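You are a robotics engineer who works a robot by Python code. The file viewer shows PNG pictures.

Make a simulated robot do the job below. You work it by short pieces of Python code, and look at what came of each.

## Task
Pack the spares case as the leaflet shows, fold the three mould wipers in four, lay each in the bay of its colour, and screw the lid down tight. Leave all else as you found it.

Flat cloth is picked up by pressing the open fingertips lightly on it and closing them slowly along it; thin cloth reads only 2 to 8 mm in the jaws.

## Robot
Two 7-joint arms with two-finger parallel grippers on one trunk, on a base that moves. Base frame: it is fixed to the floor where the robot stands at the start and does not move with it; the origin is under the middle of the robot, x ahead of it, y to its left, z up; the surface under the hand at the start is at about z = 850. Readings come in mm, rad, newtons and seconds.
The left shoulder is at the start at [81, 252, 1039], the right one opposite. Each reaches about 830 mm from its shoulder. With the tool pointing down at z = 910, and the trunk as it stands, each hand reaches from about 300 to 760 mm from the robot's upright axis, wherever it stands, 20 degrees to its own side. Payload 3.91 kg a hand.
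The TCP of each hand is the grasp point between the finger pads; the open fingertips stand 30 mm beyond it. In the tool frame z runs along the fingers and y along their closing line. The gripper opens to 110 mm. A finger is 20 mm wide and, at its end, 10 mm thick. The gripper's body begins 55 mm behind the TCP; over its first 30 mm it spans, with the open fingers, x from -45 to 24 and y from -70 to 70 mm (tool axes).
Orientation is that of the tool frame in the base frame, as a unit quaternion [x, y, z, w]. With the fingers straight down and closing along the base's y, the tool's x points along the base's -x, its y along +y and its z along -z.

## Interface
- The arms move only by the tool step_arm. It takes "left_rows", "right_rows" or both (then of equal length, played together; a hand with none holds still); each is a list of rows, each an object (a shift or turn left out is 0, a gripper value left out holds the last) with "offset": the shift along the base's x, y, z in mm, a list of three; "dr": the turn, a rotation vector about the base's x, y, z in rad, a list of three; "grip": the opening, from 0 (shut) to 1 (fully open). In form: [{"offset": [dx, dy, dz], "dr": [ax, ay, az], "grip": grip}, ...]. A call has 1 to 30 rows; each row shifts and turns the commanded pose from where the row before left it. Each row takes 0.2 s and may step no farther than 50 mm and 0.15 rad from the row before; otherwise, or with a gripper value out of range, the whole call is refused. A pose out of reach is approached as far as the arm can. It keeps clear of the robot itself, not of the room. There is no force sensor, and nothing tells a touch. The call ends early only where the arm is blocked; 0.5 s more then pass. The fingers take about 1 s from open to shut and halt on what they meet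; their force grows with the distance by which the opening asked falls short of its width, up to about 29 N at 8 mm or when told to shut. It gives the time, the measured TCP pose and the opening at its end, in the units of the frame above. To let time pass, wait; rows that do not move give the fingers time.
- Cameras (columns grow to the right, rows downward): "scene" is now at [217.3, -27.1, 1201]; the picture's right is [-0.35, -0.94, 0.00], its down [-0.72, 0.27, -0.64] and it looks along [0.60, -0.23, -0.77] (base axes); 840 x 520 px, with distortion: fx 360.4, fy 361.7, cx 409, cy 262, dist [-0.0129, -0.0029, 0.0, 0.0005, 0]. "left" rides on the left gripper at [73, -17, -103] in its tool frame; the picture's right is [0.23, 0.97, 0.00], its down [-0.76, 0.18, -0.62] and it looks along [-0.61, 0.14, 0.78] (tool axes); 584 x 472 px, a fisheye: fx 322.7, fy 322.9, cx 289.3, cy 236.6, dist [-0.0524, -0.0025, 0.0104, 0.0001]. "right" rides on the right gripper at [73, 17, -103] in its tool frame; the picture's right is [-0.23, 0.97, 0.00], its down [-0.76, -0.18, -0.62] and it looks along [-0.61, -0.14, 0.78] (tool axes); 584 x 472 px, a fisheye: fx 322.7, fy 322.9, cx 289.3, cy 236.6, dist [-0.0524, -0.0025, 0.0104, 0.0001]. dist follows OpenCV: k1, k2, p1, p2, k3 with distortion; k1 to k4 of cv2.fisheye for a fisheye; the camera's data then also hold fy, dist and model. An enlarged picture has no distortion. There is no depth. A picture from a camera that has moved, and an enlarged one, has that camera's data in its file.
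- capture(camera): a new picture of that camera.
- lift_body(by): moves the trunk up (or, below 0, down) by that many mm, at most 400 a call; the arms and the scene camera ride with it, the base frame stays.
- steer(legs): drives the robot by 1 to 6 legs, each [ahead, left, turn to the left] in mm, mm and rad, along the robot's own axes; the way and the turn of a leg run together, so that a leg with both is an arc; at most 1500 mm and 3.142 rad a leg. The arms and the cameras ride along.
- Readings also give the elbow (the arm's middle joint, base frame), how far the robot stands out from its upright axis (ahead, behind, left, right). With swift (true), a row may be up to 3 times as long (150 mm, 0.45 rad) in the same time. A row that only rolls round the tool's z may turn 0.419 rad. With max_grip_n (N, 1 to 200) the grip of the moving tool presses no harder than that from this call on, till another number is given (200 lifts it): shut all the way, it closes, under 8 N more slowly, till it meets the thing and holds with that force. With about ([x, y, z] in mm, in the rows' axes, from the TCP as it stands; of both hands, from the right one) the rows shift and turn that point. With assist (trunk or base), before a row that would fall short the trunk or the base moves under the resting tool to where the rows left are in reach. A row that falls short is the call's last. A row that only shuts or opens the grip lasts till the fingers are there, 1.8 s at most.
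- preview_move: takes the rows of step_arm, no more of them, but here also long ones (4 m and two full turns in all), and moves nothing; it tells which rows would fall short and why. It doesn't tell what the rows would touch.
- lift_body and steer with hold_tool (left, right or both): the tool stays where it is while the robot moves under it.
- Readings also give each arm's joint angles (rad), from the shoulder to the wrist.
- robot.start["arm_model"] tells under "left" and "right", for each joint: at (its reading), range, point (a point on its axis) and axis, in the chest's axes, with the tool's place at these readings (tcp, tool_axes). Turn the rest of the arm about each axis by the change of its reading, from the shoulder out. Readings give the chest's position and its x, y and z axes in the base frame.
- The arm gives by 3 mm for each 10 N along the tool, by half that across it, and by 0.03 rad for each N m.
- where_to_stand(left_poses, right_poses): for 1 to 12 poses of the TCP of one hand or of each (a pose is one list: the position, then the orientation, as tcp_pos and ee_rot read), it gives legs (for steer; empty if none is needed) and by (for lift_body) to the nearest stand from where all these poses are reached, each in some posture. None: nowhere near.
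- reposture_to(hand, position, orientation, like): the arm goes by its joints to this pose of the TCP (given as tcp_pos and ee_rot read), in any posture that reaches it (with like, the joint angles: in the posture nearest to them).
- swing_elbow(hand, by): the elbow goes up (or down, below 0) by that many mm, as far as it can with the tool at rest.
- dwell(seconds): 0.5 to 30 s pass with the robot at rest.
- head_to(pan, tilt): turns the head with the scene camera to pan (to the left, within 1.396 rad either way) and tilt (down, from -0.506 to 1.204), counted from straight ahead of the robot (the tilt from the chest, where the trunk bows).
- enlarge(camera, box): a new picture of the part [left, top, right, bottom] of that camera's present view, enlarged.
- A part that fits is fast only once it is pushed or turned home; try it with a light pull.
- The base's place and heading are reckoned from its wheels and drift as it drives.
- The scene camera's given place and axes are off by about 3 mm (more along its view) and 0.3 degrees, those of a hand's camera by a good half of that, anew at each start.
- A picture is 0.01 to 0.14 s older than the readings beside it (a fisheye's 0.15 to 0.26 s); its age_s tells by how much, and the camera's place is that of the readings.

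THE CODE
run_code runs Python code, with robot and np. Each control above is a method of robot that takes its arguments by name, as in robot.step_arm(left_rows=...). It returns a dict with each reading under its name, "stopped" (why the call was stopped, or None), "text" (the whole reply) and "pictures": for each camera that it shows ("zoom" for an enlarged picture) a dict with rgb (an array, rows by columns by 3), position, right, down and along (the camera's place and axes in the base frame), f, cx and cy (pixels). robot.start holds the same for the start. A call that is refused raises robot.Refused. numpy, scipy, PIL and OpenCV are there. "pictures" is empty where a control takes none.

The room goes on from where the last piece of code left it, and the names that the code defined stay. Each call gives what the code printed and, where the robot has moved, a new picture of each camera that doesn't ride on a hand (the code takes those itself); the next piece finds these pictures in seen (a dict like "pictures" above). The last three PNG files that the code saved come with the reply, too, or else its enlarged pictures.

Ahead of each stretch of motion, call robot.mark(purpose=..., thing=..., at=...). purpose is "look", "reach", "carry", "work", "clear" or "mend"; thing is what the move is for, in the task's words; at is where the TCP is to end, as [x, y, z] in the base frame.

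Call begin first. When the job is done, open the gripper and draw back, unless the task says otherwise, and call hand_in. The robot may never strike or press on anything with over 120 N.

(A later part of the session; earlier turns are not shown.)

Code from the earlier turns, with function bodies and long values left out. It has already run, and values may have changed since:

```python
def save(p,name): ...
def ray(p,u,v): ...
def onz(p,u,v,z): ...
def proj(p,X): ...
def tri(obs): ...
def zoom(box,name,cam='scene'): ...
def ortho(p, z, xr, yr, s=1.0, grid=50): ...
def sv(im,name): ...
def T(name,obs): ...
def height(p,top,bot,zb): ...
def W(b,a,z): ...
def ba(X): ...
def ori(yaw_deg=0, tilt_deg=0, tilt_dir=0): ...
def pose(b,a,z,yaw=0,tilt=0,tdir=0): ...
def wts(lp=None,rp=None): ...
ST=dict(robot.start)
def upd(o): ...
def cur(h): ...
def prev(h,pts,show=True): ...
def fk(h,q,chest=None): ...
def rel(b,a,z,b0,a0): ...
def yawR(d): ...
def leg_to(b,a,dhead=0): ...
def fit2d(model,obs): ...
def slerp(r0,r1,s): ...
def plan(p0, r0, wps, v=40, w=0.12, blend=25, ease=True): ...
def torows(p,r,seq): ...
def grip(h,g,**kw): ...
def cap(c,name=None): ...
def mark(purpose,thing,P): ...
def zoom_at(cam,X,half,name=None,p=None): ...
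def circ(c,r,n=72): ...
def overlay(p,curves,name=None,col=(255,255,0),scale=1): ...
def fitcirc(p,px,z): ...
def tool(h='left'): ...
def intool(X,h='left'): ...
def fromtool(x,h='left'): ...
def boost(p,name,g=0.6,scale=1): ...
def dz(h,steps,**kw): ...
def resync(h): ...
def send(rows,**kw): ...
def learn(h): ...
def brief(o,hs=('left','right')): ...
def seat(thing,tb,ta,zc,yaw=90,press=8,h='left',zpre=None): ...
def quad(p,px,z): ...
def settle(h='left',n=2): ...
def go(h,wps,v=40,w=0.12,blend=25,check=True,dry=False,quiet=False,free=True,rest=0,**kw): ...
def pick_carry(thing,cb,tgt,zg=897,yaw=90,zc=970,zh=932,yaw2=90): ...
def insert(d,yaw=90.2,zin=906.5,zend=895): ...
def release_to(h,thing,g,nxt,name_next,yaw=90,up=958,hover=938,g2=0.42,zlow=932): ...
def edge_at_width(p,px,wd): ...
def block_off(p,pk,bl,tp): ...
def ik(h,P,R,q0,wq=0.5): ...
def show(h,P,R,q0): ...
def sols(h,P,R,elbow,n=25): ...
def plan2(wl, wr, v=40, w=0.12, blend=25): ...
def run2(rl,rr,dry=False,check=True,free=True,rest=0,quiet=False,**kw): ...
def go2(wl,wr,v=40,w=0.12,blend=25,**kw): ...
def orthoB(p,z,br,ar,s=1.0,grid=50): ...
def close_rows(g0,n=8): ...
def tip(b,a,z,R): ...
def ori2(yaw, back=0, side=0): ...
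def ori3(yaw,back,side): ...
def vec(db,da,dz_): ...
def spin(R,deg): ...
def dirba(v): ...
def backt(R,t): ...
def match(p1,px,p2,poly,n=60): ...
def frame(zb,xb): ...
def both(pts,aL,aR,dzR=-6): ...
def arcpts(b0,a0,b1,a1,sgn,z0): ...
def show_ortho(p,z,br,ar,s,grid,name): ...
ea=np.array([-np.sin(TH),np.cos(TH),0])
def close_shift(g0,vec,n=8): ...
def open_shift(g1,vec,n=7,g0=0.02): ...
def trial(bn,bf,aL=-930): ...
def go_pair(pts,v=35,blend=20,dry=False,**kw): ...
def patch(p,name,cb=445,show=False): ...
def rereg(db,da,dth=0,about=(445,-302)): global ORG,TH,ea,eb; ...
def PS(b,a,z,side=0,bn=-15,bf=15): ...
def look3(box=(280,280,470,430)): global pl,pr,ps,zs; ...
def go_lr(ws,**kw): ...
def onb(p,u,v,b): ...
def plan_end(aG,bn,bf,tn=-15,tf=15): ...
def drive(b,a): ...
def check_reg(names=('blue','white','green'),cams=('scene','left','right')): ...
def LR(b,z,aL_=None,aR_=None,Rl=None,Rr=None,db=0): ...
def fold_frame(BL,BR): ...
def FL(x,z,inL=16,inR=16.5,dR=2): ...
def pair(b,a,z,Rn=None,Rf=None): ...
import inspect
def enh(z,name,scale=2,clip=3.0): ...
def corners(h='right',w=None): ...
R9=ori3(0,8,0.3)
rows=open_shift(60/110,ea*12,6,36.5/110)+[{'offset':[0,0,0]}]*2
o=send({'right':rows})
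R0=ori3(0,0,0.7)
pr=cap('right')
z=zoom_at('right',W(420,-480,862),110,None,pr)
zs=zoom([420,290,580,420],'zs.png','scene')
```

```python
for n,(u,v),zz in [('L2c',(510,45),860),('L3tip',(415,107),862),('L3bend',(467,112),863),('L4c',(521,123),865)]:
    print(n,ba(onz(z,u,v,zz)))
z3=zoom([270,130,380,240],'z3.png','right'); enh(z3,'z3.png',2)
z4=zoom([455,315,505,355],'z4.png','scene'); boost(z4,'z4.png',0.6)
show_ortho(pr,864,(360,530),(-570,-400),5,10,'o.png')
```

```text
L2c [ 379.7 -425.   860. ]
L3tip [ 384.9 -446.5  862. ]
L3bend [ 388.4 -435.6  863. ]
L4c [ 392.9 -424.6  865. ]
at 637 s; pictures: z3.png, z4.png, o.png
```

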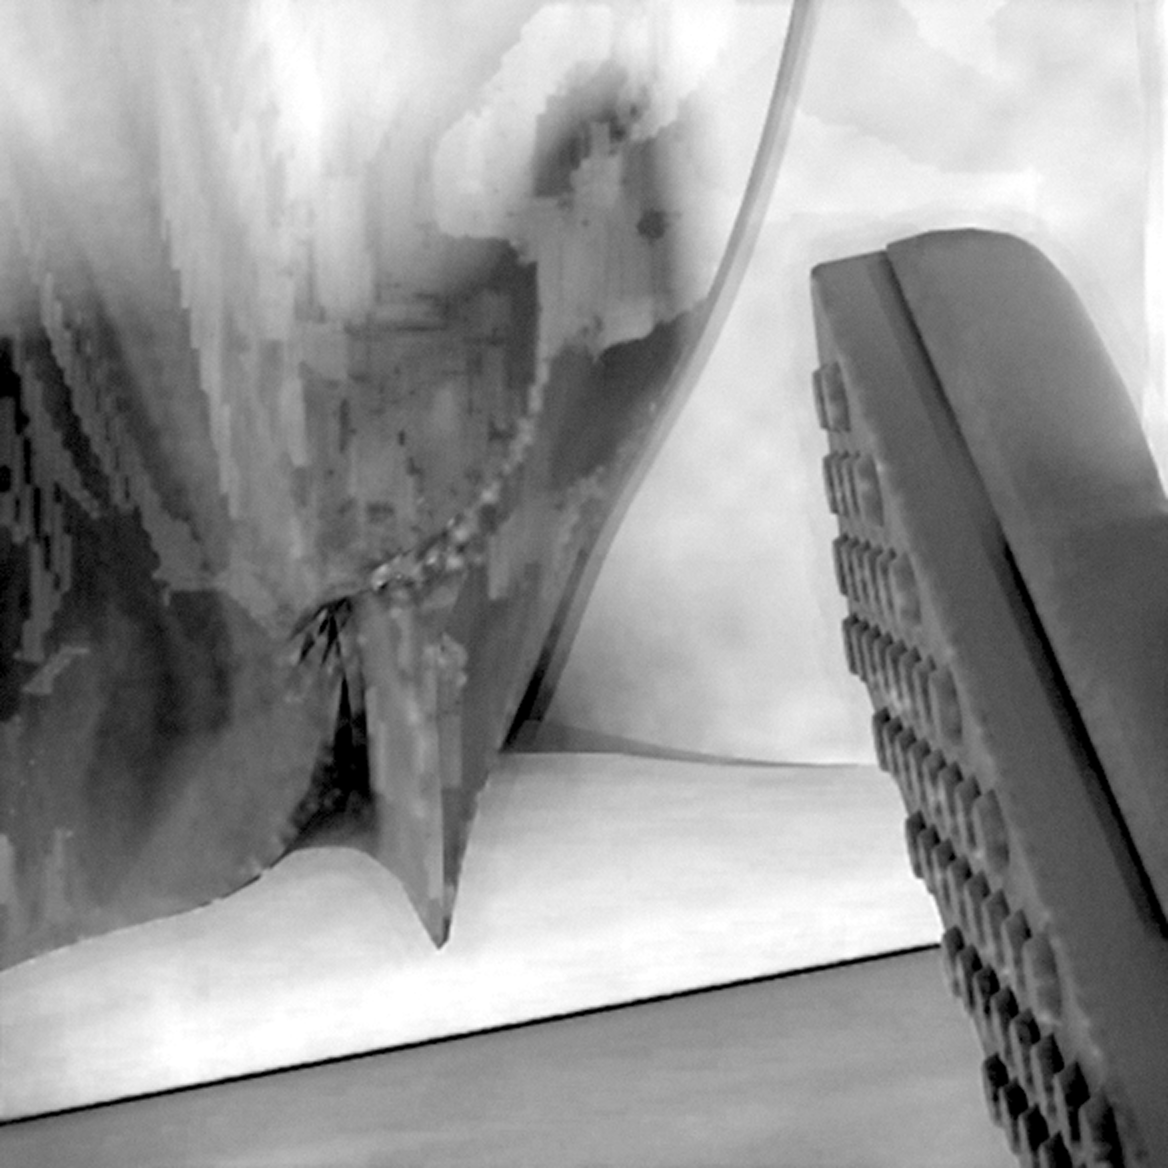

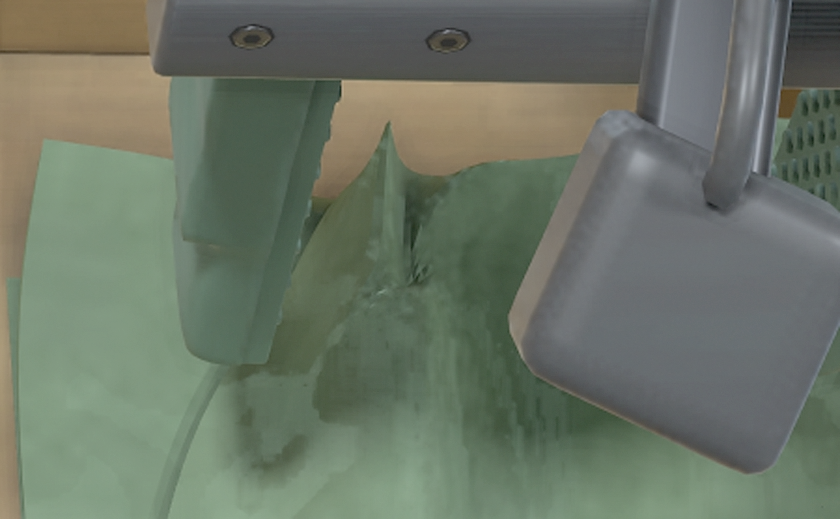

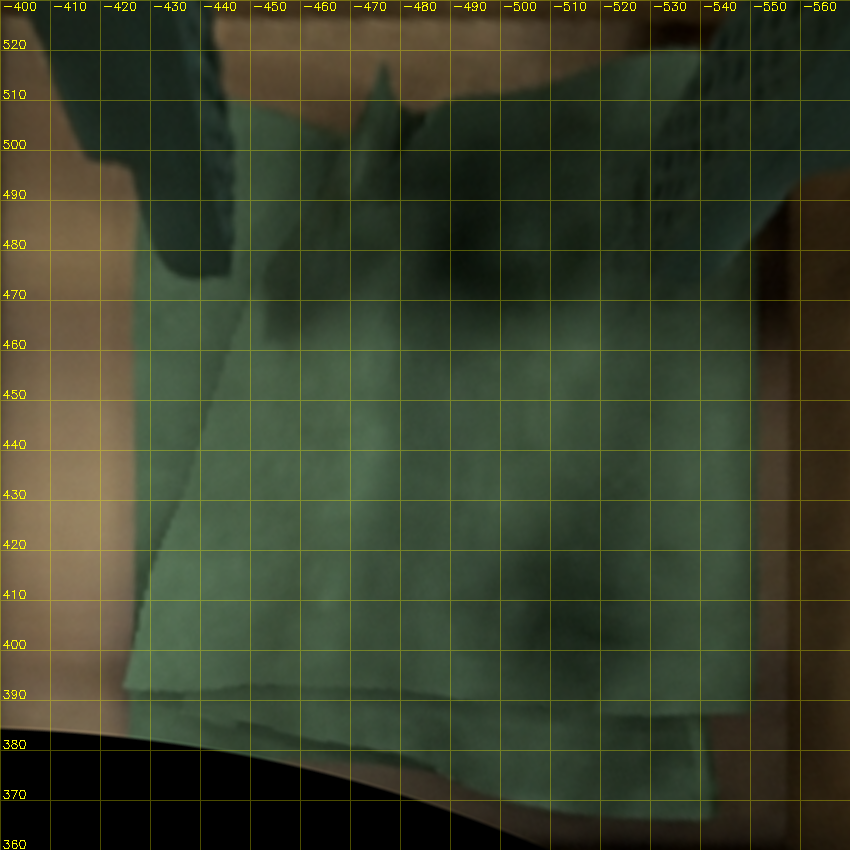

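```python
R0=ori3(0,0,0.3)
mark('mend','green wiper',tip(487,-469,860,R0)[0])
go('right',[tip(487,-483.5,893,R0)+(27/110,)],v=10,rest=1,quiet=True)
go('right',[tip(487,-483.5,860,R0)+(None,)],v=8,free=False,rest=1)
print(corners())
pr=cap('right'); z=zoom([215,140,395,290],'z.png','right'); enh(z,'z.png',2)
```

```text
right: ba=[ 485.3 -481.6  891.7] err=[-1.7  2.1  1.7] rot=[ 0.4 -0.1 -0. ] w=27.0 q=[1.61, 0.52, -1.87, 1.74, 1.36, -1.23, 1.3] t=639.6
[[ 495.3 -497.9  861.6]
 [ 495.3 -464.9  861.8]]
at 640 s; pictures: scene, z.png
```

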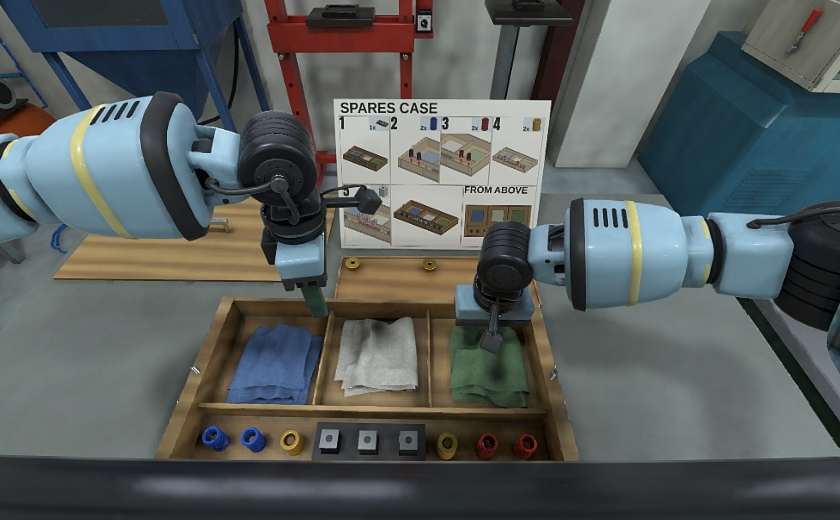

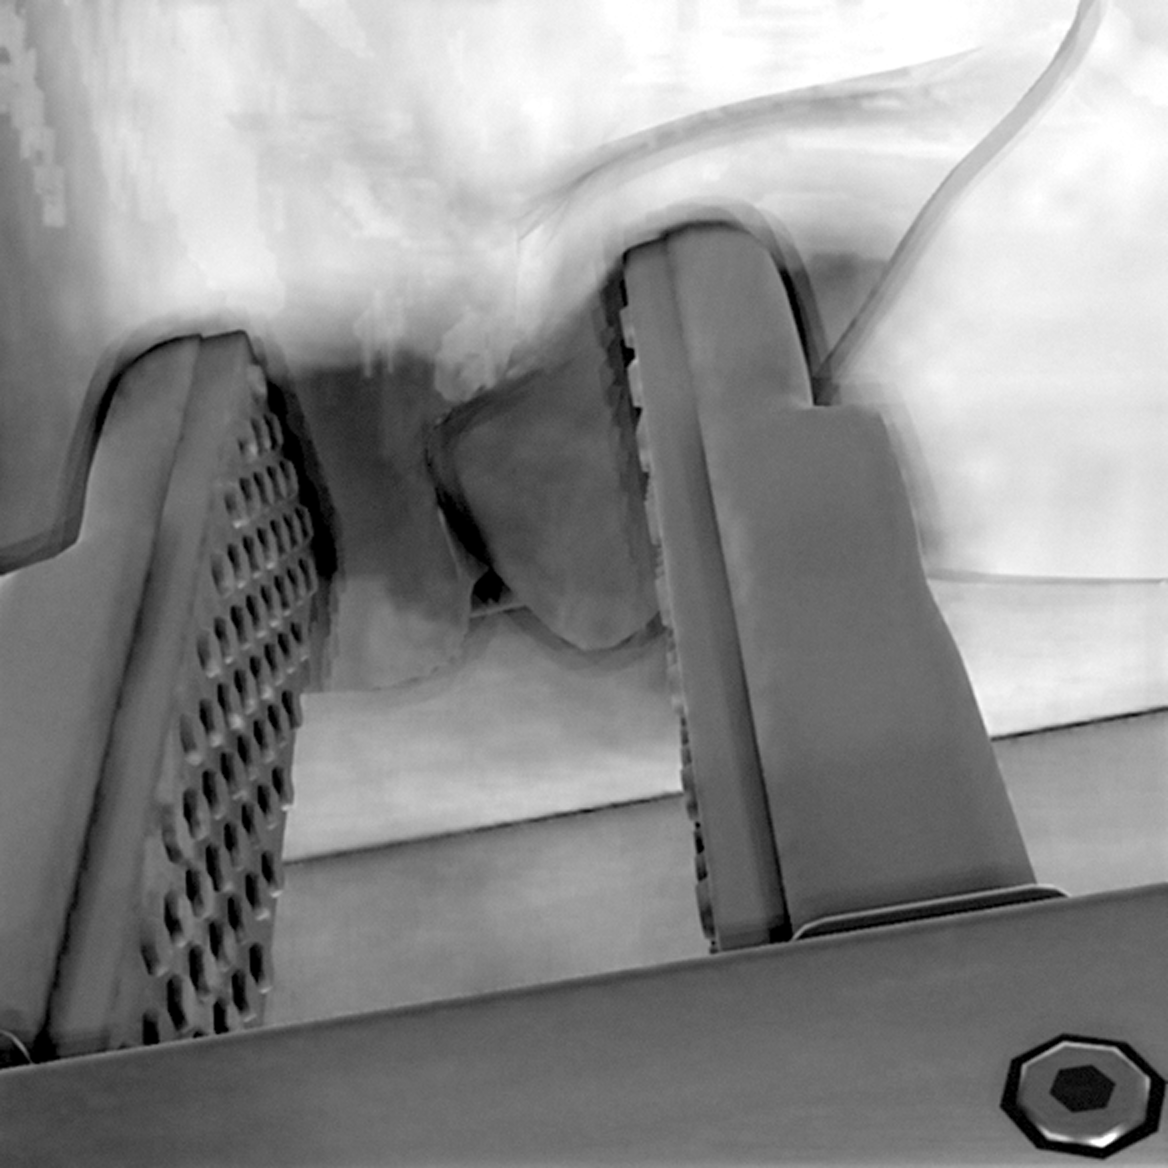

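```python
rows=[{'offset':[0,0,-1.5]}]+open_shift(53/110,ea*13,6,27/110)+[{'offset':[0,0,0]}]*2
o=send({'right':rows}); brief(o,('right',)); print(corners())
pr=cap('right'); z=zoom([205,130,405,300],'z.png','right'); enh(z,'z.png',2)
```

```text
right: ba=[ 485.9 -470.1  890.4] err=[-1.1  0.6  1.9] rot=[ 0.1 -0.1 -0. ] w=53.0 q=[1.6, 0.48, -1.86, 1.72, 1.36, -1.24, 1.31] t=641.5
[[ 495.9 -499.5  860.4]
 [ 495.9 -440.5  860.5]]
at 642 s; pictures: scene, z.png
```

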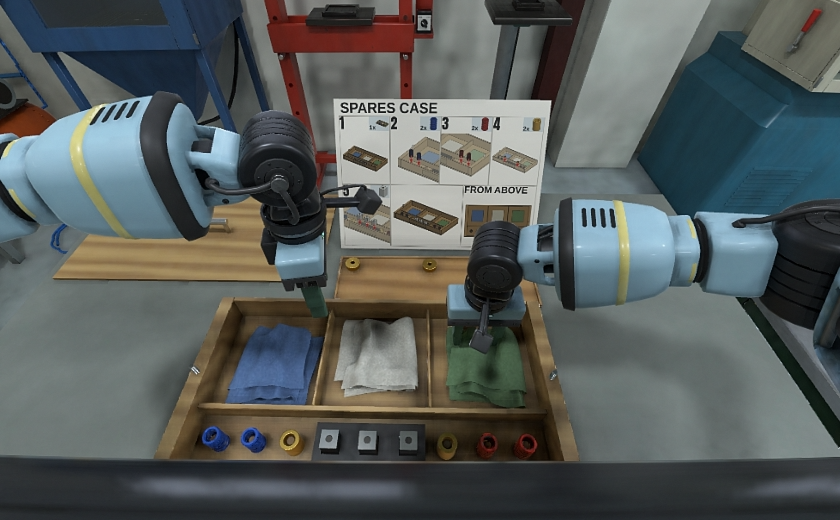

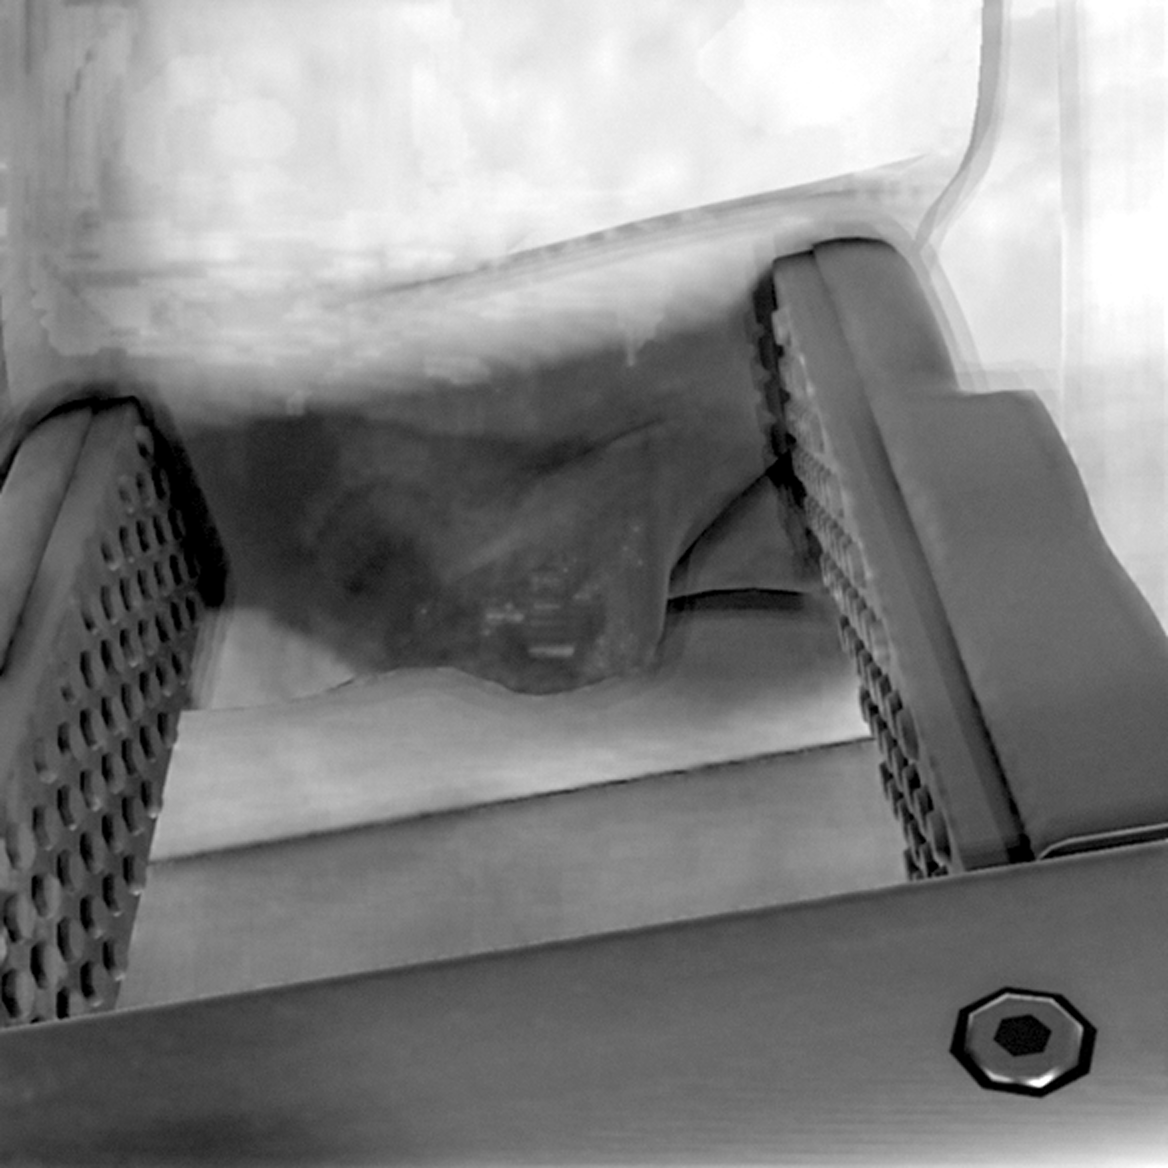

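```python
def pose(P,R): return [float(x) for x in P]+[float(x) for x in R.as_quat()]
print({k:v for k,v in ST.items() if 'joint' not in k})
for back in (0,-10,-20):
  for yaw in (90,270):
    R=ori3(yaw,back,0)
    L=[pose(W(760,116,885),R),pose(W(760,116,960),R),pose(W(397,-301,990),R),pose(W(397,-301,940),R)]
    o=robot.where_to_stand(left_poses=L)
    print(back,yaw,o['text'][:300].replace('\n',' | '))
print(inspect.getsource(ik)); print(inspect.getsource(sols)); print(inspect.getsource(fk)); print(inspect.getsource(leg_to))
```

```text
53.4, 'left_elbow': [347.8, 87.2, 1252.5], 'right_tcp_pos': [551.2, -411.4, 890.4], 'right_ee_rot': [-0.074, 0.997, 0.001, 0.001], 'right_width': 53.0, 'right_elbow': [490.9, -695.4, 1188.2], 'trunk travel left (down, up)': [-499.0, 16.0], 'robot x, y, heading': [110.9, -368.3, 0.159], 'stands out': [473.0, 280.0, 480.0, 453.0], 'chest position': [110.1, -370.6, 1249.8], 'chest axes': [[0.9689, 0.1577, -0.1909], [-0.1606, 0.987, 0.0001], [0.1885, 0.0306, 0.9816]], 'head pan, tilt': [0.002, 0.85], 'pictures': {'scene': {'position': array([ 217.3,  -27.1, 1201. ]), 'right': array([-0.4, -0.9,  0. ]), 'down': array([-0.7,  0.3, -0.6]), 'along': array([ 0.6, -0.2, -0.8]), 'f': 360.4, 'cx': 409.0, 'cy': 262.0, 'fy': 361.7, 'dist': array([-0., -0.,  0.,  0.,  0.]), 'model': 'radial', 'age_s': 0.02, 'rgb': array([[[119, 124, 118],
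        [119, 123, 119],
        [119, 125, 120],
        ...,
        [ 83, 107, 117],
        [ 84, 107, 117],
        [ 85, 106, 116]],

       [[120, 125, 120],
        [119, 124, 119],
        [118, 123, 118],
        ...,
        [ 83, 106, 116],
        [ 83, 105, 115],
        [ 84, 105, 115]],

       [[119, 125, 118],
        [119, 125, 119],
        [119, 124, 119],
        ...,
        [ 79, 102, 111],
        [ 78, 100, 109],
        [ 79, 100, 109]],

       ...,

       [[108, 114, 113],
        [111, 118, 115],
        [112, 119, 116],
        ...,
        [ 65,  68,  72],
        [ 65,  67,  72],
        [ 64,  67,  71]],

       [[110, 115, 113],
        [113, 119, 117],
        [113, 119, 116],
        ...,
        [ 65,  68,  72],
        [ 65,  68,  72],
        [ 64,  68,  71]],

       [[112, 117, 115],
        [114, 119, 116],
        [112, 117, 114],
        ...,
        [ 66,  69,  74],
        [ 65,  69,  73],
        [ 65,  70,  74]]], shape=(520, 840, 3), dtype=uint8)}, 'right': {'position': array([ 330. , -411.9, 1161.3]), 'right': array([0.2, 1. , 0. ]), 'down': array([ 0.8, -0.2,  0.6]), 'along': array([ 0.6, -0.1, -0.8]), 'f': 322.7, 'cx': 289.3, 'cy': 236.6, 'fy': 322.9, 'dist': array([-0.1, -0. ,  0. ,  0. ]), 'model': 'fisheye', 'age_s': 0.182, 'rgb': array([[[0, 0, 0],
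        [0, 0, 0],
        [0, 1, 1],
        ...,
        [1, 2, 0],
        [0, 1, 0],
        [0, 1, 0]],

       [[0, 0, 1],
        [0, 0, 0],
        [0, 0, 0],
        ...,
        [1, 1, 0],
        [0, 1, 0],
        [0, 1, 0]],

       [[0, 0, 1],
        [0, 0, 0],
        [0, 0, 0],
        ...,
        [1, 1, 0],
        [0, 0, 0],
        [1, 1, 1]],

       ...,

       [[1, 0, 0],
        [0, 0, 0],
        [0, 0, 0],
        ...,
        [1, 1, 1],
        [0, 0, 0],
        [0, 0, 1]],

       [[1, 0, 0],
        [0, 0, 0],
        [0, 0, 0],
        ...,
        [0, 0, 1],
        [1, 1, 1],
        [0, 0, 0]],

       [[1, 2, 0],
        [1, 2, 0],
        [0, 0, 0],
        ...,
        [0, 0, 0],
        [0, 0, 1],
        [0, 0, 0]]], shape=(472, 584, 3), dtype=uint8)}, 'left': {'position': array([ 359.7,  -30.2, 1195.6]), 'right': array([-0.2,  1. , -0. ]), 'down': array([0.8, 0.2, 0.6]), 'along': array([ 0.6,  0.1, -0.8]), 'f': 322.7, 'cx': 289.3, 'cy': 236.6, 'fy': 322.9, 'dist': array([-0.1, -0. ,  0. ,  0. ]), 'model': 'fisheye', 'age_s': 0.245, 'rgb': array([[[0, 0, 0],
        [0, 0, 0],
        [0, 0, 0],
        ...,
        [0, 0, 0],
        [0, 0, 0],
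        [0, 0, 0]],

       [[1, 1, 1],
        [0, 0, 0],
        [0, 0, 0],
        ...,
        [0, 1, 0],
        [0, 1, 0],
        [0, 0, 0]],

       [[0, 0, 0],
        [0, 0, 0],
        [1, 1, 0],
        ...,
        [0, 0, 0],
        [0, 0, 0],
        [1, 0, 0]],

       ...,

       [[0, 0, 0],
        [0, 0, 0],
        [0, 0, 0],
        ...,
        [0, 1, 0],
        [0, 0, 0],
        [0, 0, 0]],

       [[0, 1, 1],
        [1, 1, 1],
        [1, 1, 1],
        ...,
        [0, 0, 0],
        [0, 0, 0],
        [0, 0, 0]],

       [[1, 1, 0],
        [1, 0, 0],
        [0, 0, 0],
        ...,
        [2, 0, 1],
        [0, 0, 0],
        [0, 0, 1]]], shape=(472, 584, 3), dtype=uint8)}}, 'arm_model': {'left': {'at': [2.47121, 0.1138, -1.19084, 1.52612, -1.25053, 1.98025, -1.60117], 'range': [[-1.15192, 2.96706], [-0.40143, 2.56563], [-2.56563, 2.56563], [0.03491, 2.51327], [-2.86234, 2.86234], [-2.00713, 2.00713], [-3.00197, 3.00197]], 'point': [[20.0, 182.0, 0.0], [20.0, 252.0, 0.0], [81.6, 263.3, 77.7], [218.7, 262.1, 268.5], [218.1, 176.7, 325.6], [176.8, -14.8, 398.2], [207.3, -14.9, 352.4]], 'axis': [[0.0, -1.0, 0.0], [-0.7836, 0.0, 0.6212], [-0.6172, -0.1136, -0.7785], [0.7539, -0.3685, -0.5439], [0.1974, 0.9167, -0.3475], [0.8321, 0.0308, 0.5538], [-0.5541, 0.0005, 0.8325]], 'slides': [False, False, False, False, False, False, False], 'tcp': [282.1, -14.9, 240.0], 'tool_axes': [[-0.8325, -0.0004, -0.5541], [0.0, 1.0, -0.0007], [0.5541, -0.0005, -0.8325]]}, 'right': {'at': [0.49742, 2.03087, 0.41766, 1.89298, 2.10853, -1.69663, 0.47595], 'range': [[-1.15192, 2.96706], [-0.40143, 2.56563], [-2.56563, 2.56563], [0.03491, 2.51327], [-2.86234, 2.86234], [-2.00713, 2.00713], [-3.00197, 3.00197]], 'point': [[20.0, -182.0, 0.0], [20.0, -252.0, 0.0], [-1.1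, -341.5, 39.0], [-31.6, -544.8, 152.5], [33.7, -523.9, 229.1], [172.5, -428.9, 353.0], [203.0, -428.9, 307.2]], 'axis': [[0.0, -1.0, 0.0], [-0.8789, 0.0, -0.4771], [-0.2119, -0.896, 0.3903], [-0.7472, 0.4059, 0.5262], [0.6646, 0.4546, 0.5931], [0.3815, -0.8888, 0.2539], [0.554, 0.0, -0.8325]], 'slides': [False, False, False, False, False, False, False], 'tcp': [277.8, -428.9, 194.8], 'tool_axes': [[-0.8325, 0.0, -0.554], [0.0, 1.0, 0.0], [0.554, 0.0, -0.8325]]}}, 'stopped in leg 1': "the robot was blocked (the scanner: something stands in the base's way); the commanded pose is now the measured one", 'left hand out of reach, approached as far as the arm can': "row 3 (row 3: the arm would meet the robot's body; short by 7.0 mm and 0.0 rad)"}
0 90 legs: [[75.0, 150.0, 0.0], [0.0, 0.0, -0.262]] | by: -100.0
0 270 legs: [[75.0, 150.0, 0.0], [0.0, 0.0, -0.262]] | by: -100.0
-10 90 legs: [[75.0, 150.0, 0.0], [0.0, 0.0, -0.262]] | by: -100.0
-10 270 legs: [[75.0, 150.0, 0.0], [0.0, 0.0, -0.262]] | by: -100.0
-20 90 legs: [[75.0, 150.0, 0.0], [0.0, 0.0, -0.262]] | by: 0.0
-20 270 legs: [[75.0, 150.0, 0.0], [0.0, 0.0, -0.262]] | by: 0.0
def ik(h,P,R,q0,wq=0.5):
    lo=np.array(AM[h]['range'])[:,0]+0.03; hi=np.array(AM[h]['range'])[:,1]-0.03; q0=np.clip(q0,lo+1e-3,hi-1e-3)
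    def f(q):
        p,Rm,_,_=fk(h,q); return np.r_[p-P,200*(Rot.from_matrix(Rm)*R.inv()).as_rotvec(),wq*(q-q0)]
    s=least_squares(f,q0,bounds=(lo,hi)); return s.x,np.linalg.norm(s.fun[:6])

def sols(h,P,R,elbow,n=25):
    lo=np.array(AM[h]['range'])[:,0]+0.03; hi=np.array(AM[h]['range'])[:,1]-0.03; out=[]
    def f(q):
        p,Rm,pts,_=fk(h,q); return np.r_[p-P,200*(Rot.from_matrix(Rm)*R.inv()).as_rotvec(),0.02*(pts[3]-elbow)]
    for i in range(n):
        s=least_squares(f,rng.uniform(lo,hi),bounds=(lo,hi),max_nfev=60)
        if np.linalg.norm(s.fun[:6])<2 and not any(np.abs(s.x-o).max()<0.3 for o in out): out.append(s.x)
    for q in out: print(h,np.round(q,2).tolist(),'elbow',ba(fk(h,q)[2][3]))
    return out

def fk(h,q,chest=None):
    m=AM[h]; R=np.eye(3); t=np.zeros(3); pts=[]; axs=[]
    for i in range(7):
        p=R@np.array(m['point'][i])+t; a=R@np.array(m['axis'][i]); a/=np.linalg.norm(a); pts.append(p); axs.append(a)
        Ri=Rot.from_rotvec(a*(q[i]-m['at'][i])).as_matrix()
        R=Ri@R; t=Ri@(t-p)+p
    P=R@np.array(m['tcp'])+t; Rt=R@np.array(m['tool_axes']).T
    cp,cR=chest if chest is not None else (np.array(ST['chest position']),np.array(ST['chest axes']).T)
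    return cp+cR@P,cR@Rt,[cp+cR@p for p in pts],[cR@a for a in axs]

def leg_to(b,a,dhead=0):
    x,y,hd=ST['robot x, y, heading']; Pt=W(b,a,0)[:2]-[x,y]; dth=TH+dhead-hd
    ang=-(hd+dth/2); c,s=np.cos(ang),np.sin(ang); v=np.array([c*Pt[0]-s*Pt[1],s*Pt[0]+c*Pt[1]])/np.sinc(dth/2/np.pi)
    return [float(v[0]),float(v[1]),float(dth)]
at 642 s; pictures: scene
```

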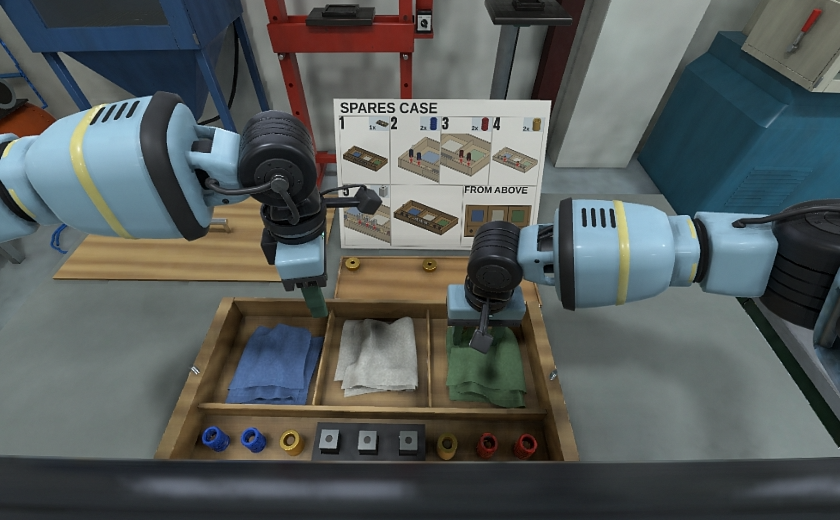

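```python
ps=cap('scene'); pl=cap('left')
zh=zoom([160,195,260,257],'zh.png','scene'); boost(zh,'zh.png',0.8)
zl=zoom([0,210,100,310],'zl.png','left'); boost(zl,'zl.png',0.8)
zo=zoom([0,60,90,150],'zo.png','left'); boost(zo,'zo.png',0.8)
print(robot.start['chest position'],robot.start['chest axes'])
```

```text
[63.8, -0.8, 1049.4] [[0.8328, 0.0, -0.5536], [0.0, 1.0, 0.0], [0.5536, 0.0, 0.8328]]
at 642 s; pictures: zh.png, zl.png, zo.png
```

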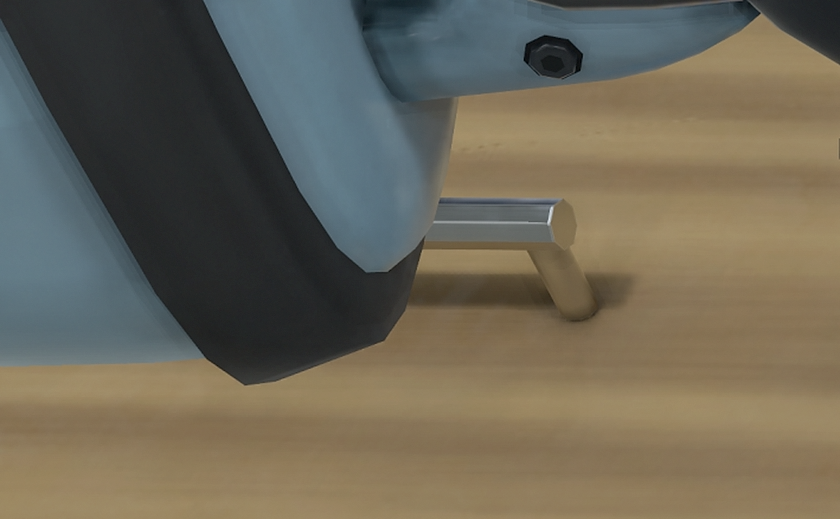

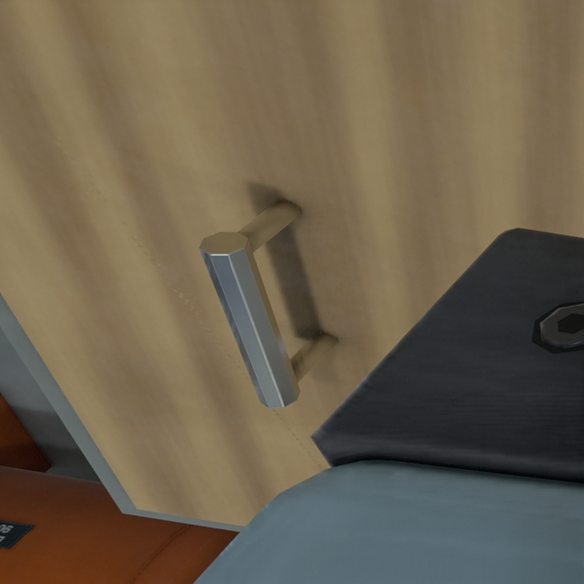

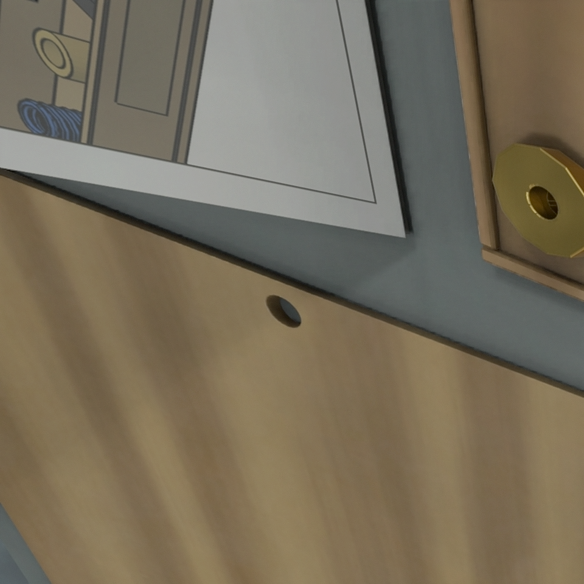

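```python
E1=T('bar end',[(zh,563,223),(zl,224,243)])
F1=T('post foot',[(zh,580,312),(zl,290,211)])
print('far end',ba(onz(zl,279,395,E1[2])),'far foot',ba(onz(zl,327,342,F1[2])))
for zz in (856,858):
    pts=[ba(onz(zo,u,v,zz)) for u,v in [(267,299),(273,295),(301,320),(297,327),(283,297),(285,325)]]
    print(np.round(pts,1))
print('hole',ba(onz(zo,284,311,856)))
print('bar w',np.linalg.norm(onz(zl,200,248,E1[2])-onz(zl,248,239,E1[2])))
for u,v in [(53,279),(333,280)]: print(ba(onz(ps,u,v,856)))
print('corner',ba(onz(zl,122,513,856)), ba(onz(pl,125,112,856)))
```

```text
bar end [737.5 139.5 892.7] ba [751.5  47.3 892.7] [1.5, 1.5]
post foot [733.5 144.4 864.2] ba [748.3  52.7 864.2] [2.3, 2.3]
far end [754.  155.1 892.7] far foot [751.8 148.2 864.2]
[[ 763.2 -160.   856. ]
 [ 760.7 -162.4  856. ]
 [ 753.5 -156.7  856. ]
 [ 755.6 -153.4  856. ]
 [ 757.5 -163.1  856. ]
 [ 759.6 -152.4  856. ]]
[[ 761.4 -161.   858. ]
 [ 758.9 -163.3  858. ]
 [ 751.8 -157.7  858. ]
 [ 753.9 -154.4  858. ]
 [ 755.7 -164.   858. ]
 [ 757.8 -153.4  858. ]]
hole [ 758.6 -157.8  856. ]
bar w 22.94336772275715
[612.5 376.4 856. ]
[ 619. -202.  856.]
corner [906.8 396.7 856. ] [ 619.6 -170.5  856. ]
at 642 s; pictures: none, as the robot has not moved
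```

```python
mark('clear','green wiper',W(560,-546,1110))
go('right',[tip(487,-470.5,875,R0)+(None,)],v=8,quiet=True,free=False)
rl,rr=plan2([(W(540,-150,1085),ori(95),0.5),(W(620,-36,1110),ori(90),0.5)],[(W(492,-475,980),ori(15),0.45),(W(560,-546,1110),ori(90),0.42)],v=35,w=0.14,blend=40)
print(len(rl))
run2(rl,rr,rest=0)
zs=zoom([215,285,575,470],'zs.png','scene'); boost(zs,'zs.png',0.75,1.6)
pr=cap('right'); boost(pr,'r.png',0.75,2)
```

```text
13
left: ba=[ 620.6  -38.1 1111.8] err=[ 0.6 -2.1  1.8] rot=[-0.1 -0.  89.9] w=55.2 q=[1.88, 0.72, -1.6, 1.25, -1.5, 1.64, -1.05] t=645.7
right: ba=[ 559.1 -545.  1109.6] err=[-0.9  1.  -0.4] rot=[ 0.3  0.  89.5] w=46.1 q=[1.93, 0.63, -1.65, 1.6, 1.71, -1.58, -0.59] t=645.7
at 646 s; pictures: scene, zs.png, r.png
```

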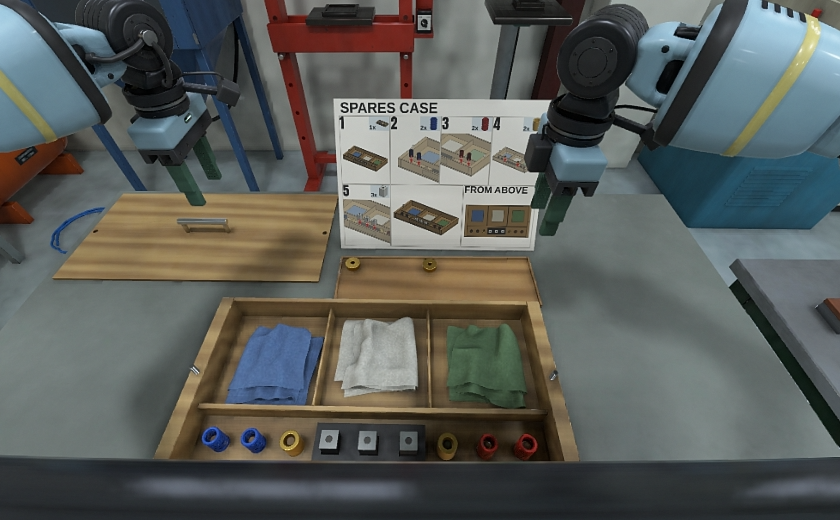

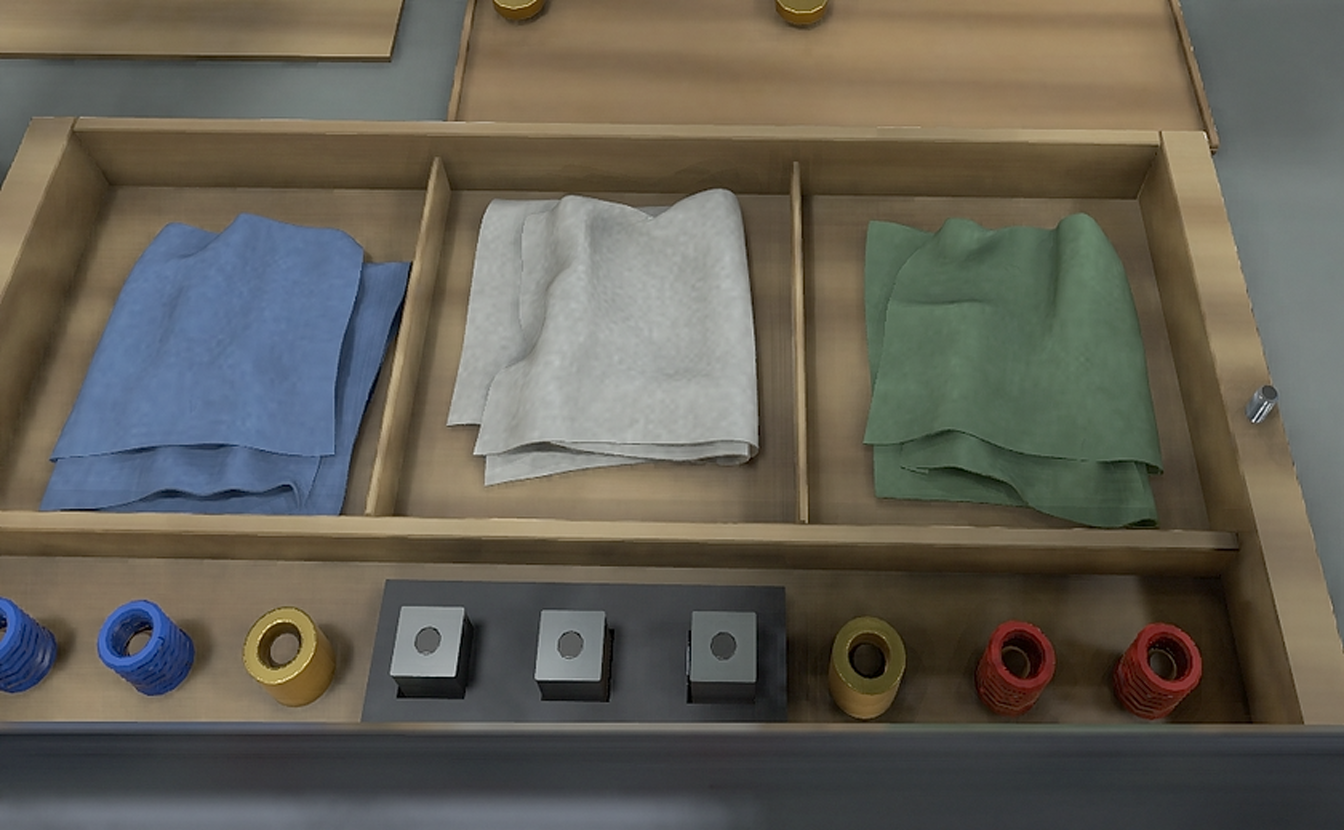

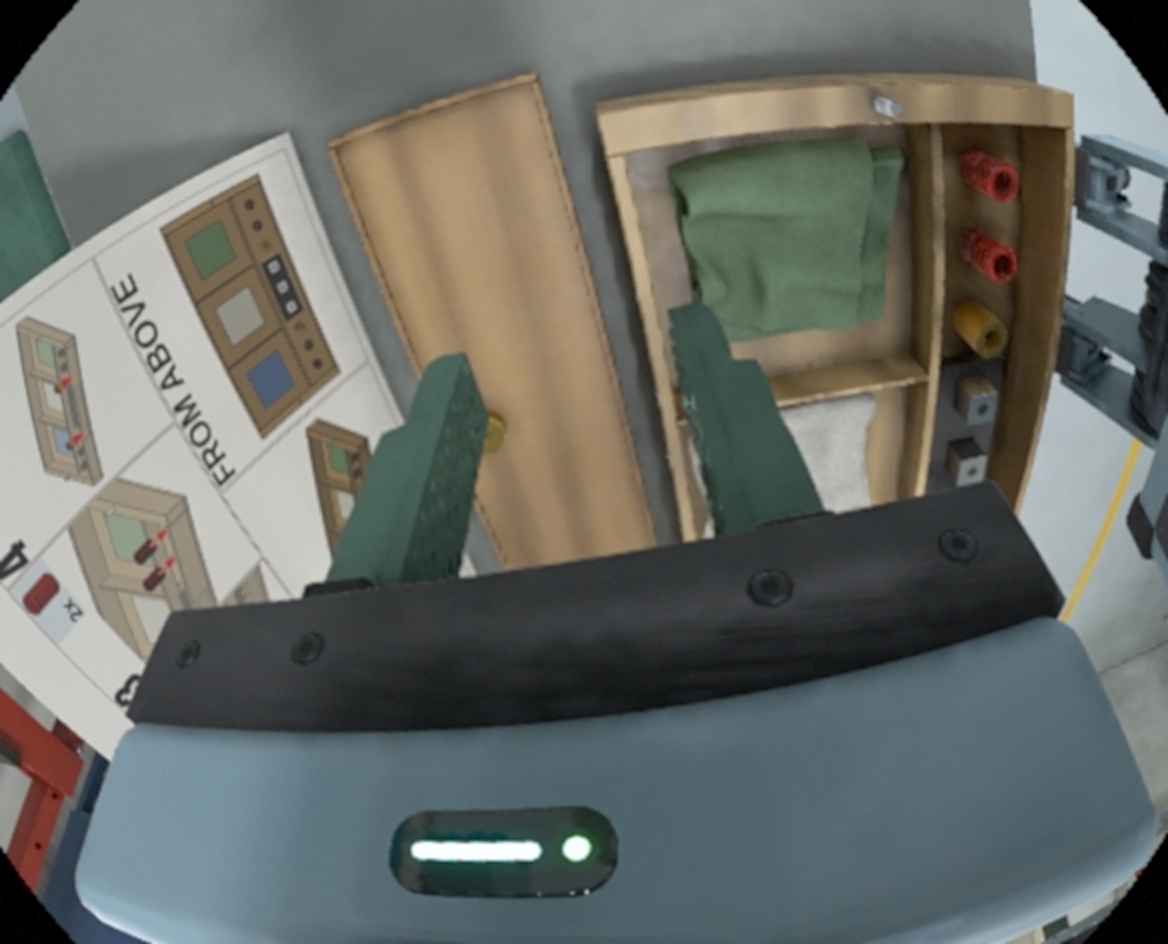

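```python
zg=zoom([430,305,570,420],'zg.png','scene'); boost(zg,'zg.png',0.7,1.4)
zf=zoom([325,92,560,255],'zf.png','scene'); boost(zf,'zf.png',1.0,1.6)
zr=zoom([325,55,465,195],'zr.png','right'); boost(zr,'zr.png',0.7,1.6)
```

```text
at 646 s; pictures: zg.png, zf.png, zr.png
```

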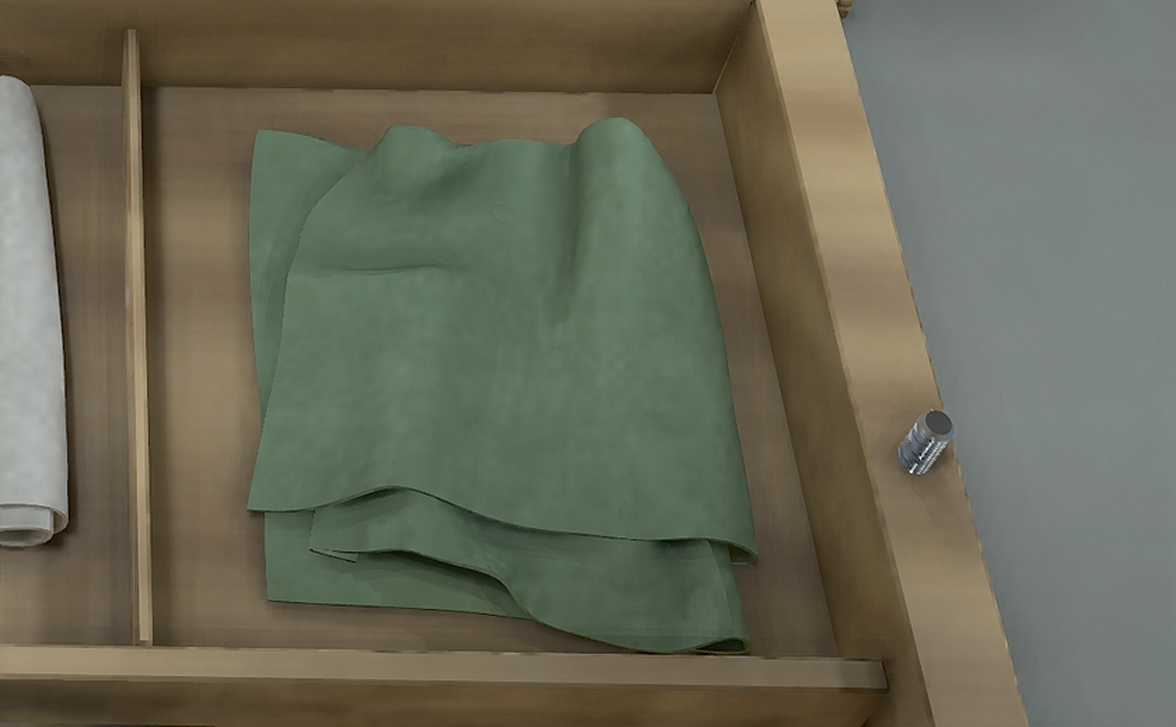

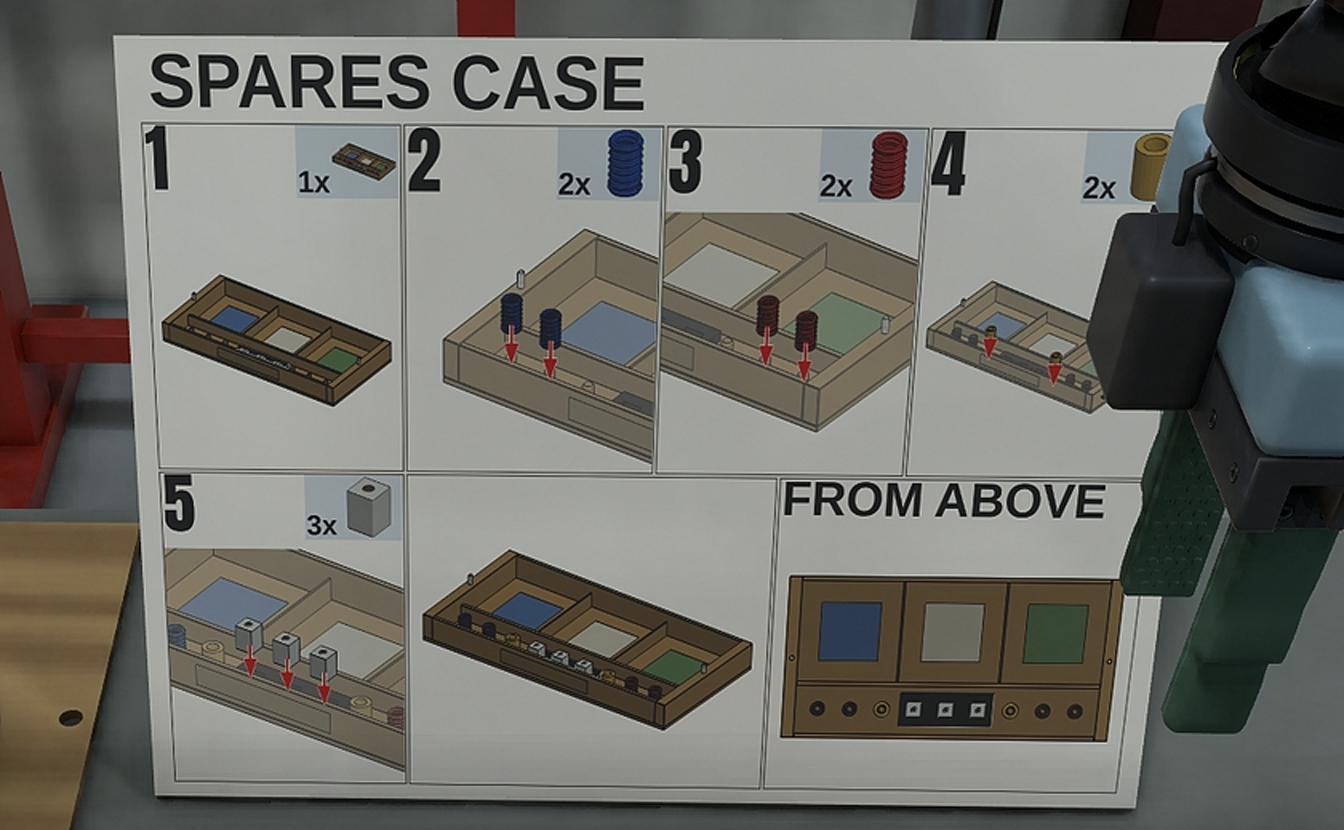

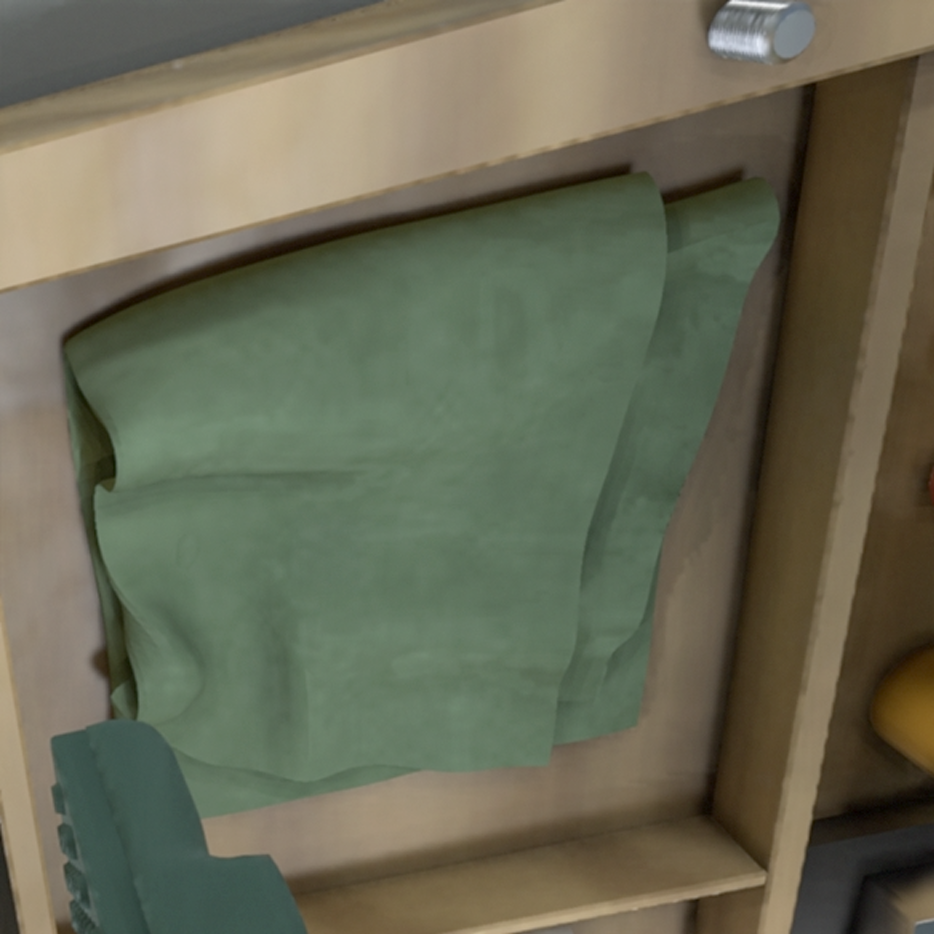

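```python
SR=T('right stud top',[(zg,938/1.4,421/1.4),(zr,794/1.6,33/1.6)])
print('scene only',ba(onz(zg,938/1.4,421/1.4,925)))
zsl=zoom([175,356,215,381],'zsl.png','scene'); boost(zsl,'zsl.png',0.8)
zlid=zoom([40,185,345,290],'zlid.png','scene'); boost(zlid,'zlid.png',0.9,1.6)
pl=cap('left'); boost(pl,'l.png',0.8,2)
```

```text
right stud top [ 480.9 -524.9  925.4] ba [ 399.6 -571.9  925.4] [0.7, 0.7]
scene only [ 399.4 -572.7  925. ]
at 646 s; pictures: zsl.png, zlid.png, l.png
```

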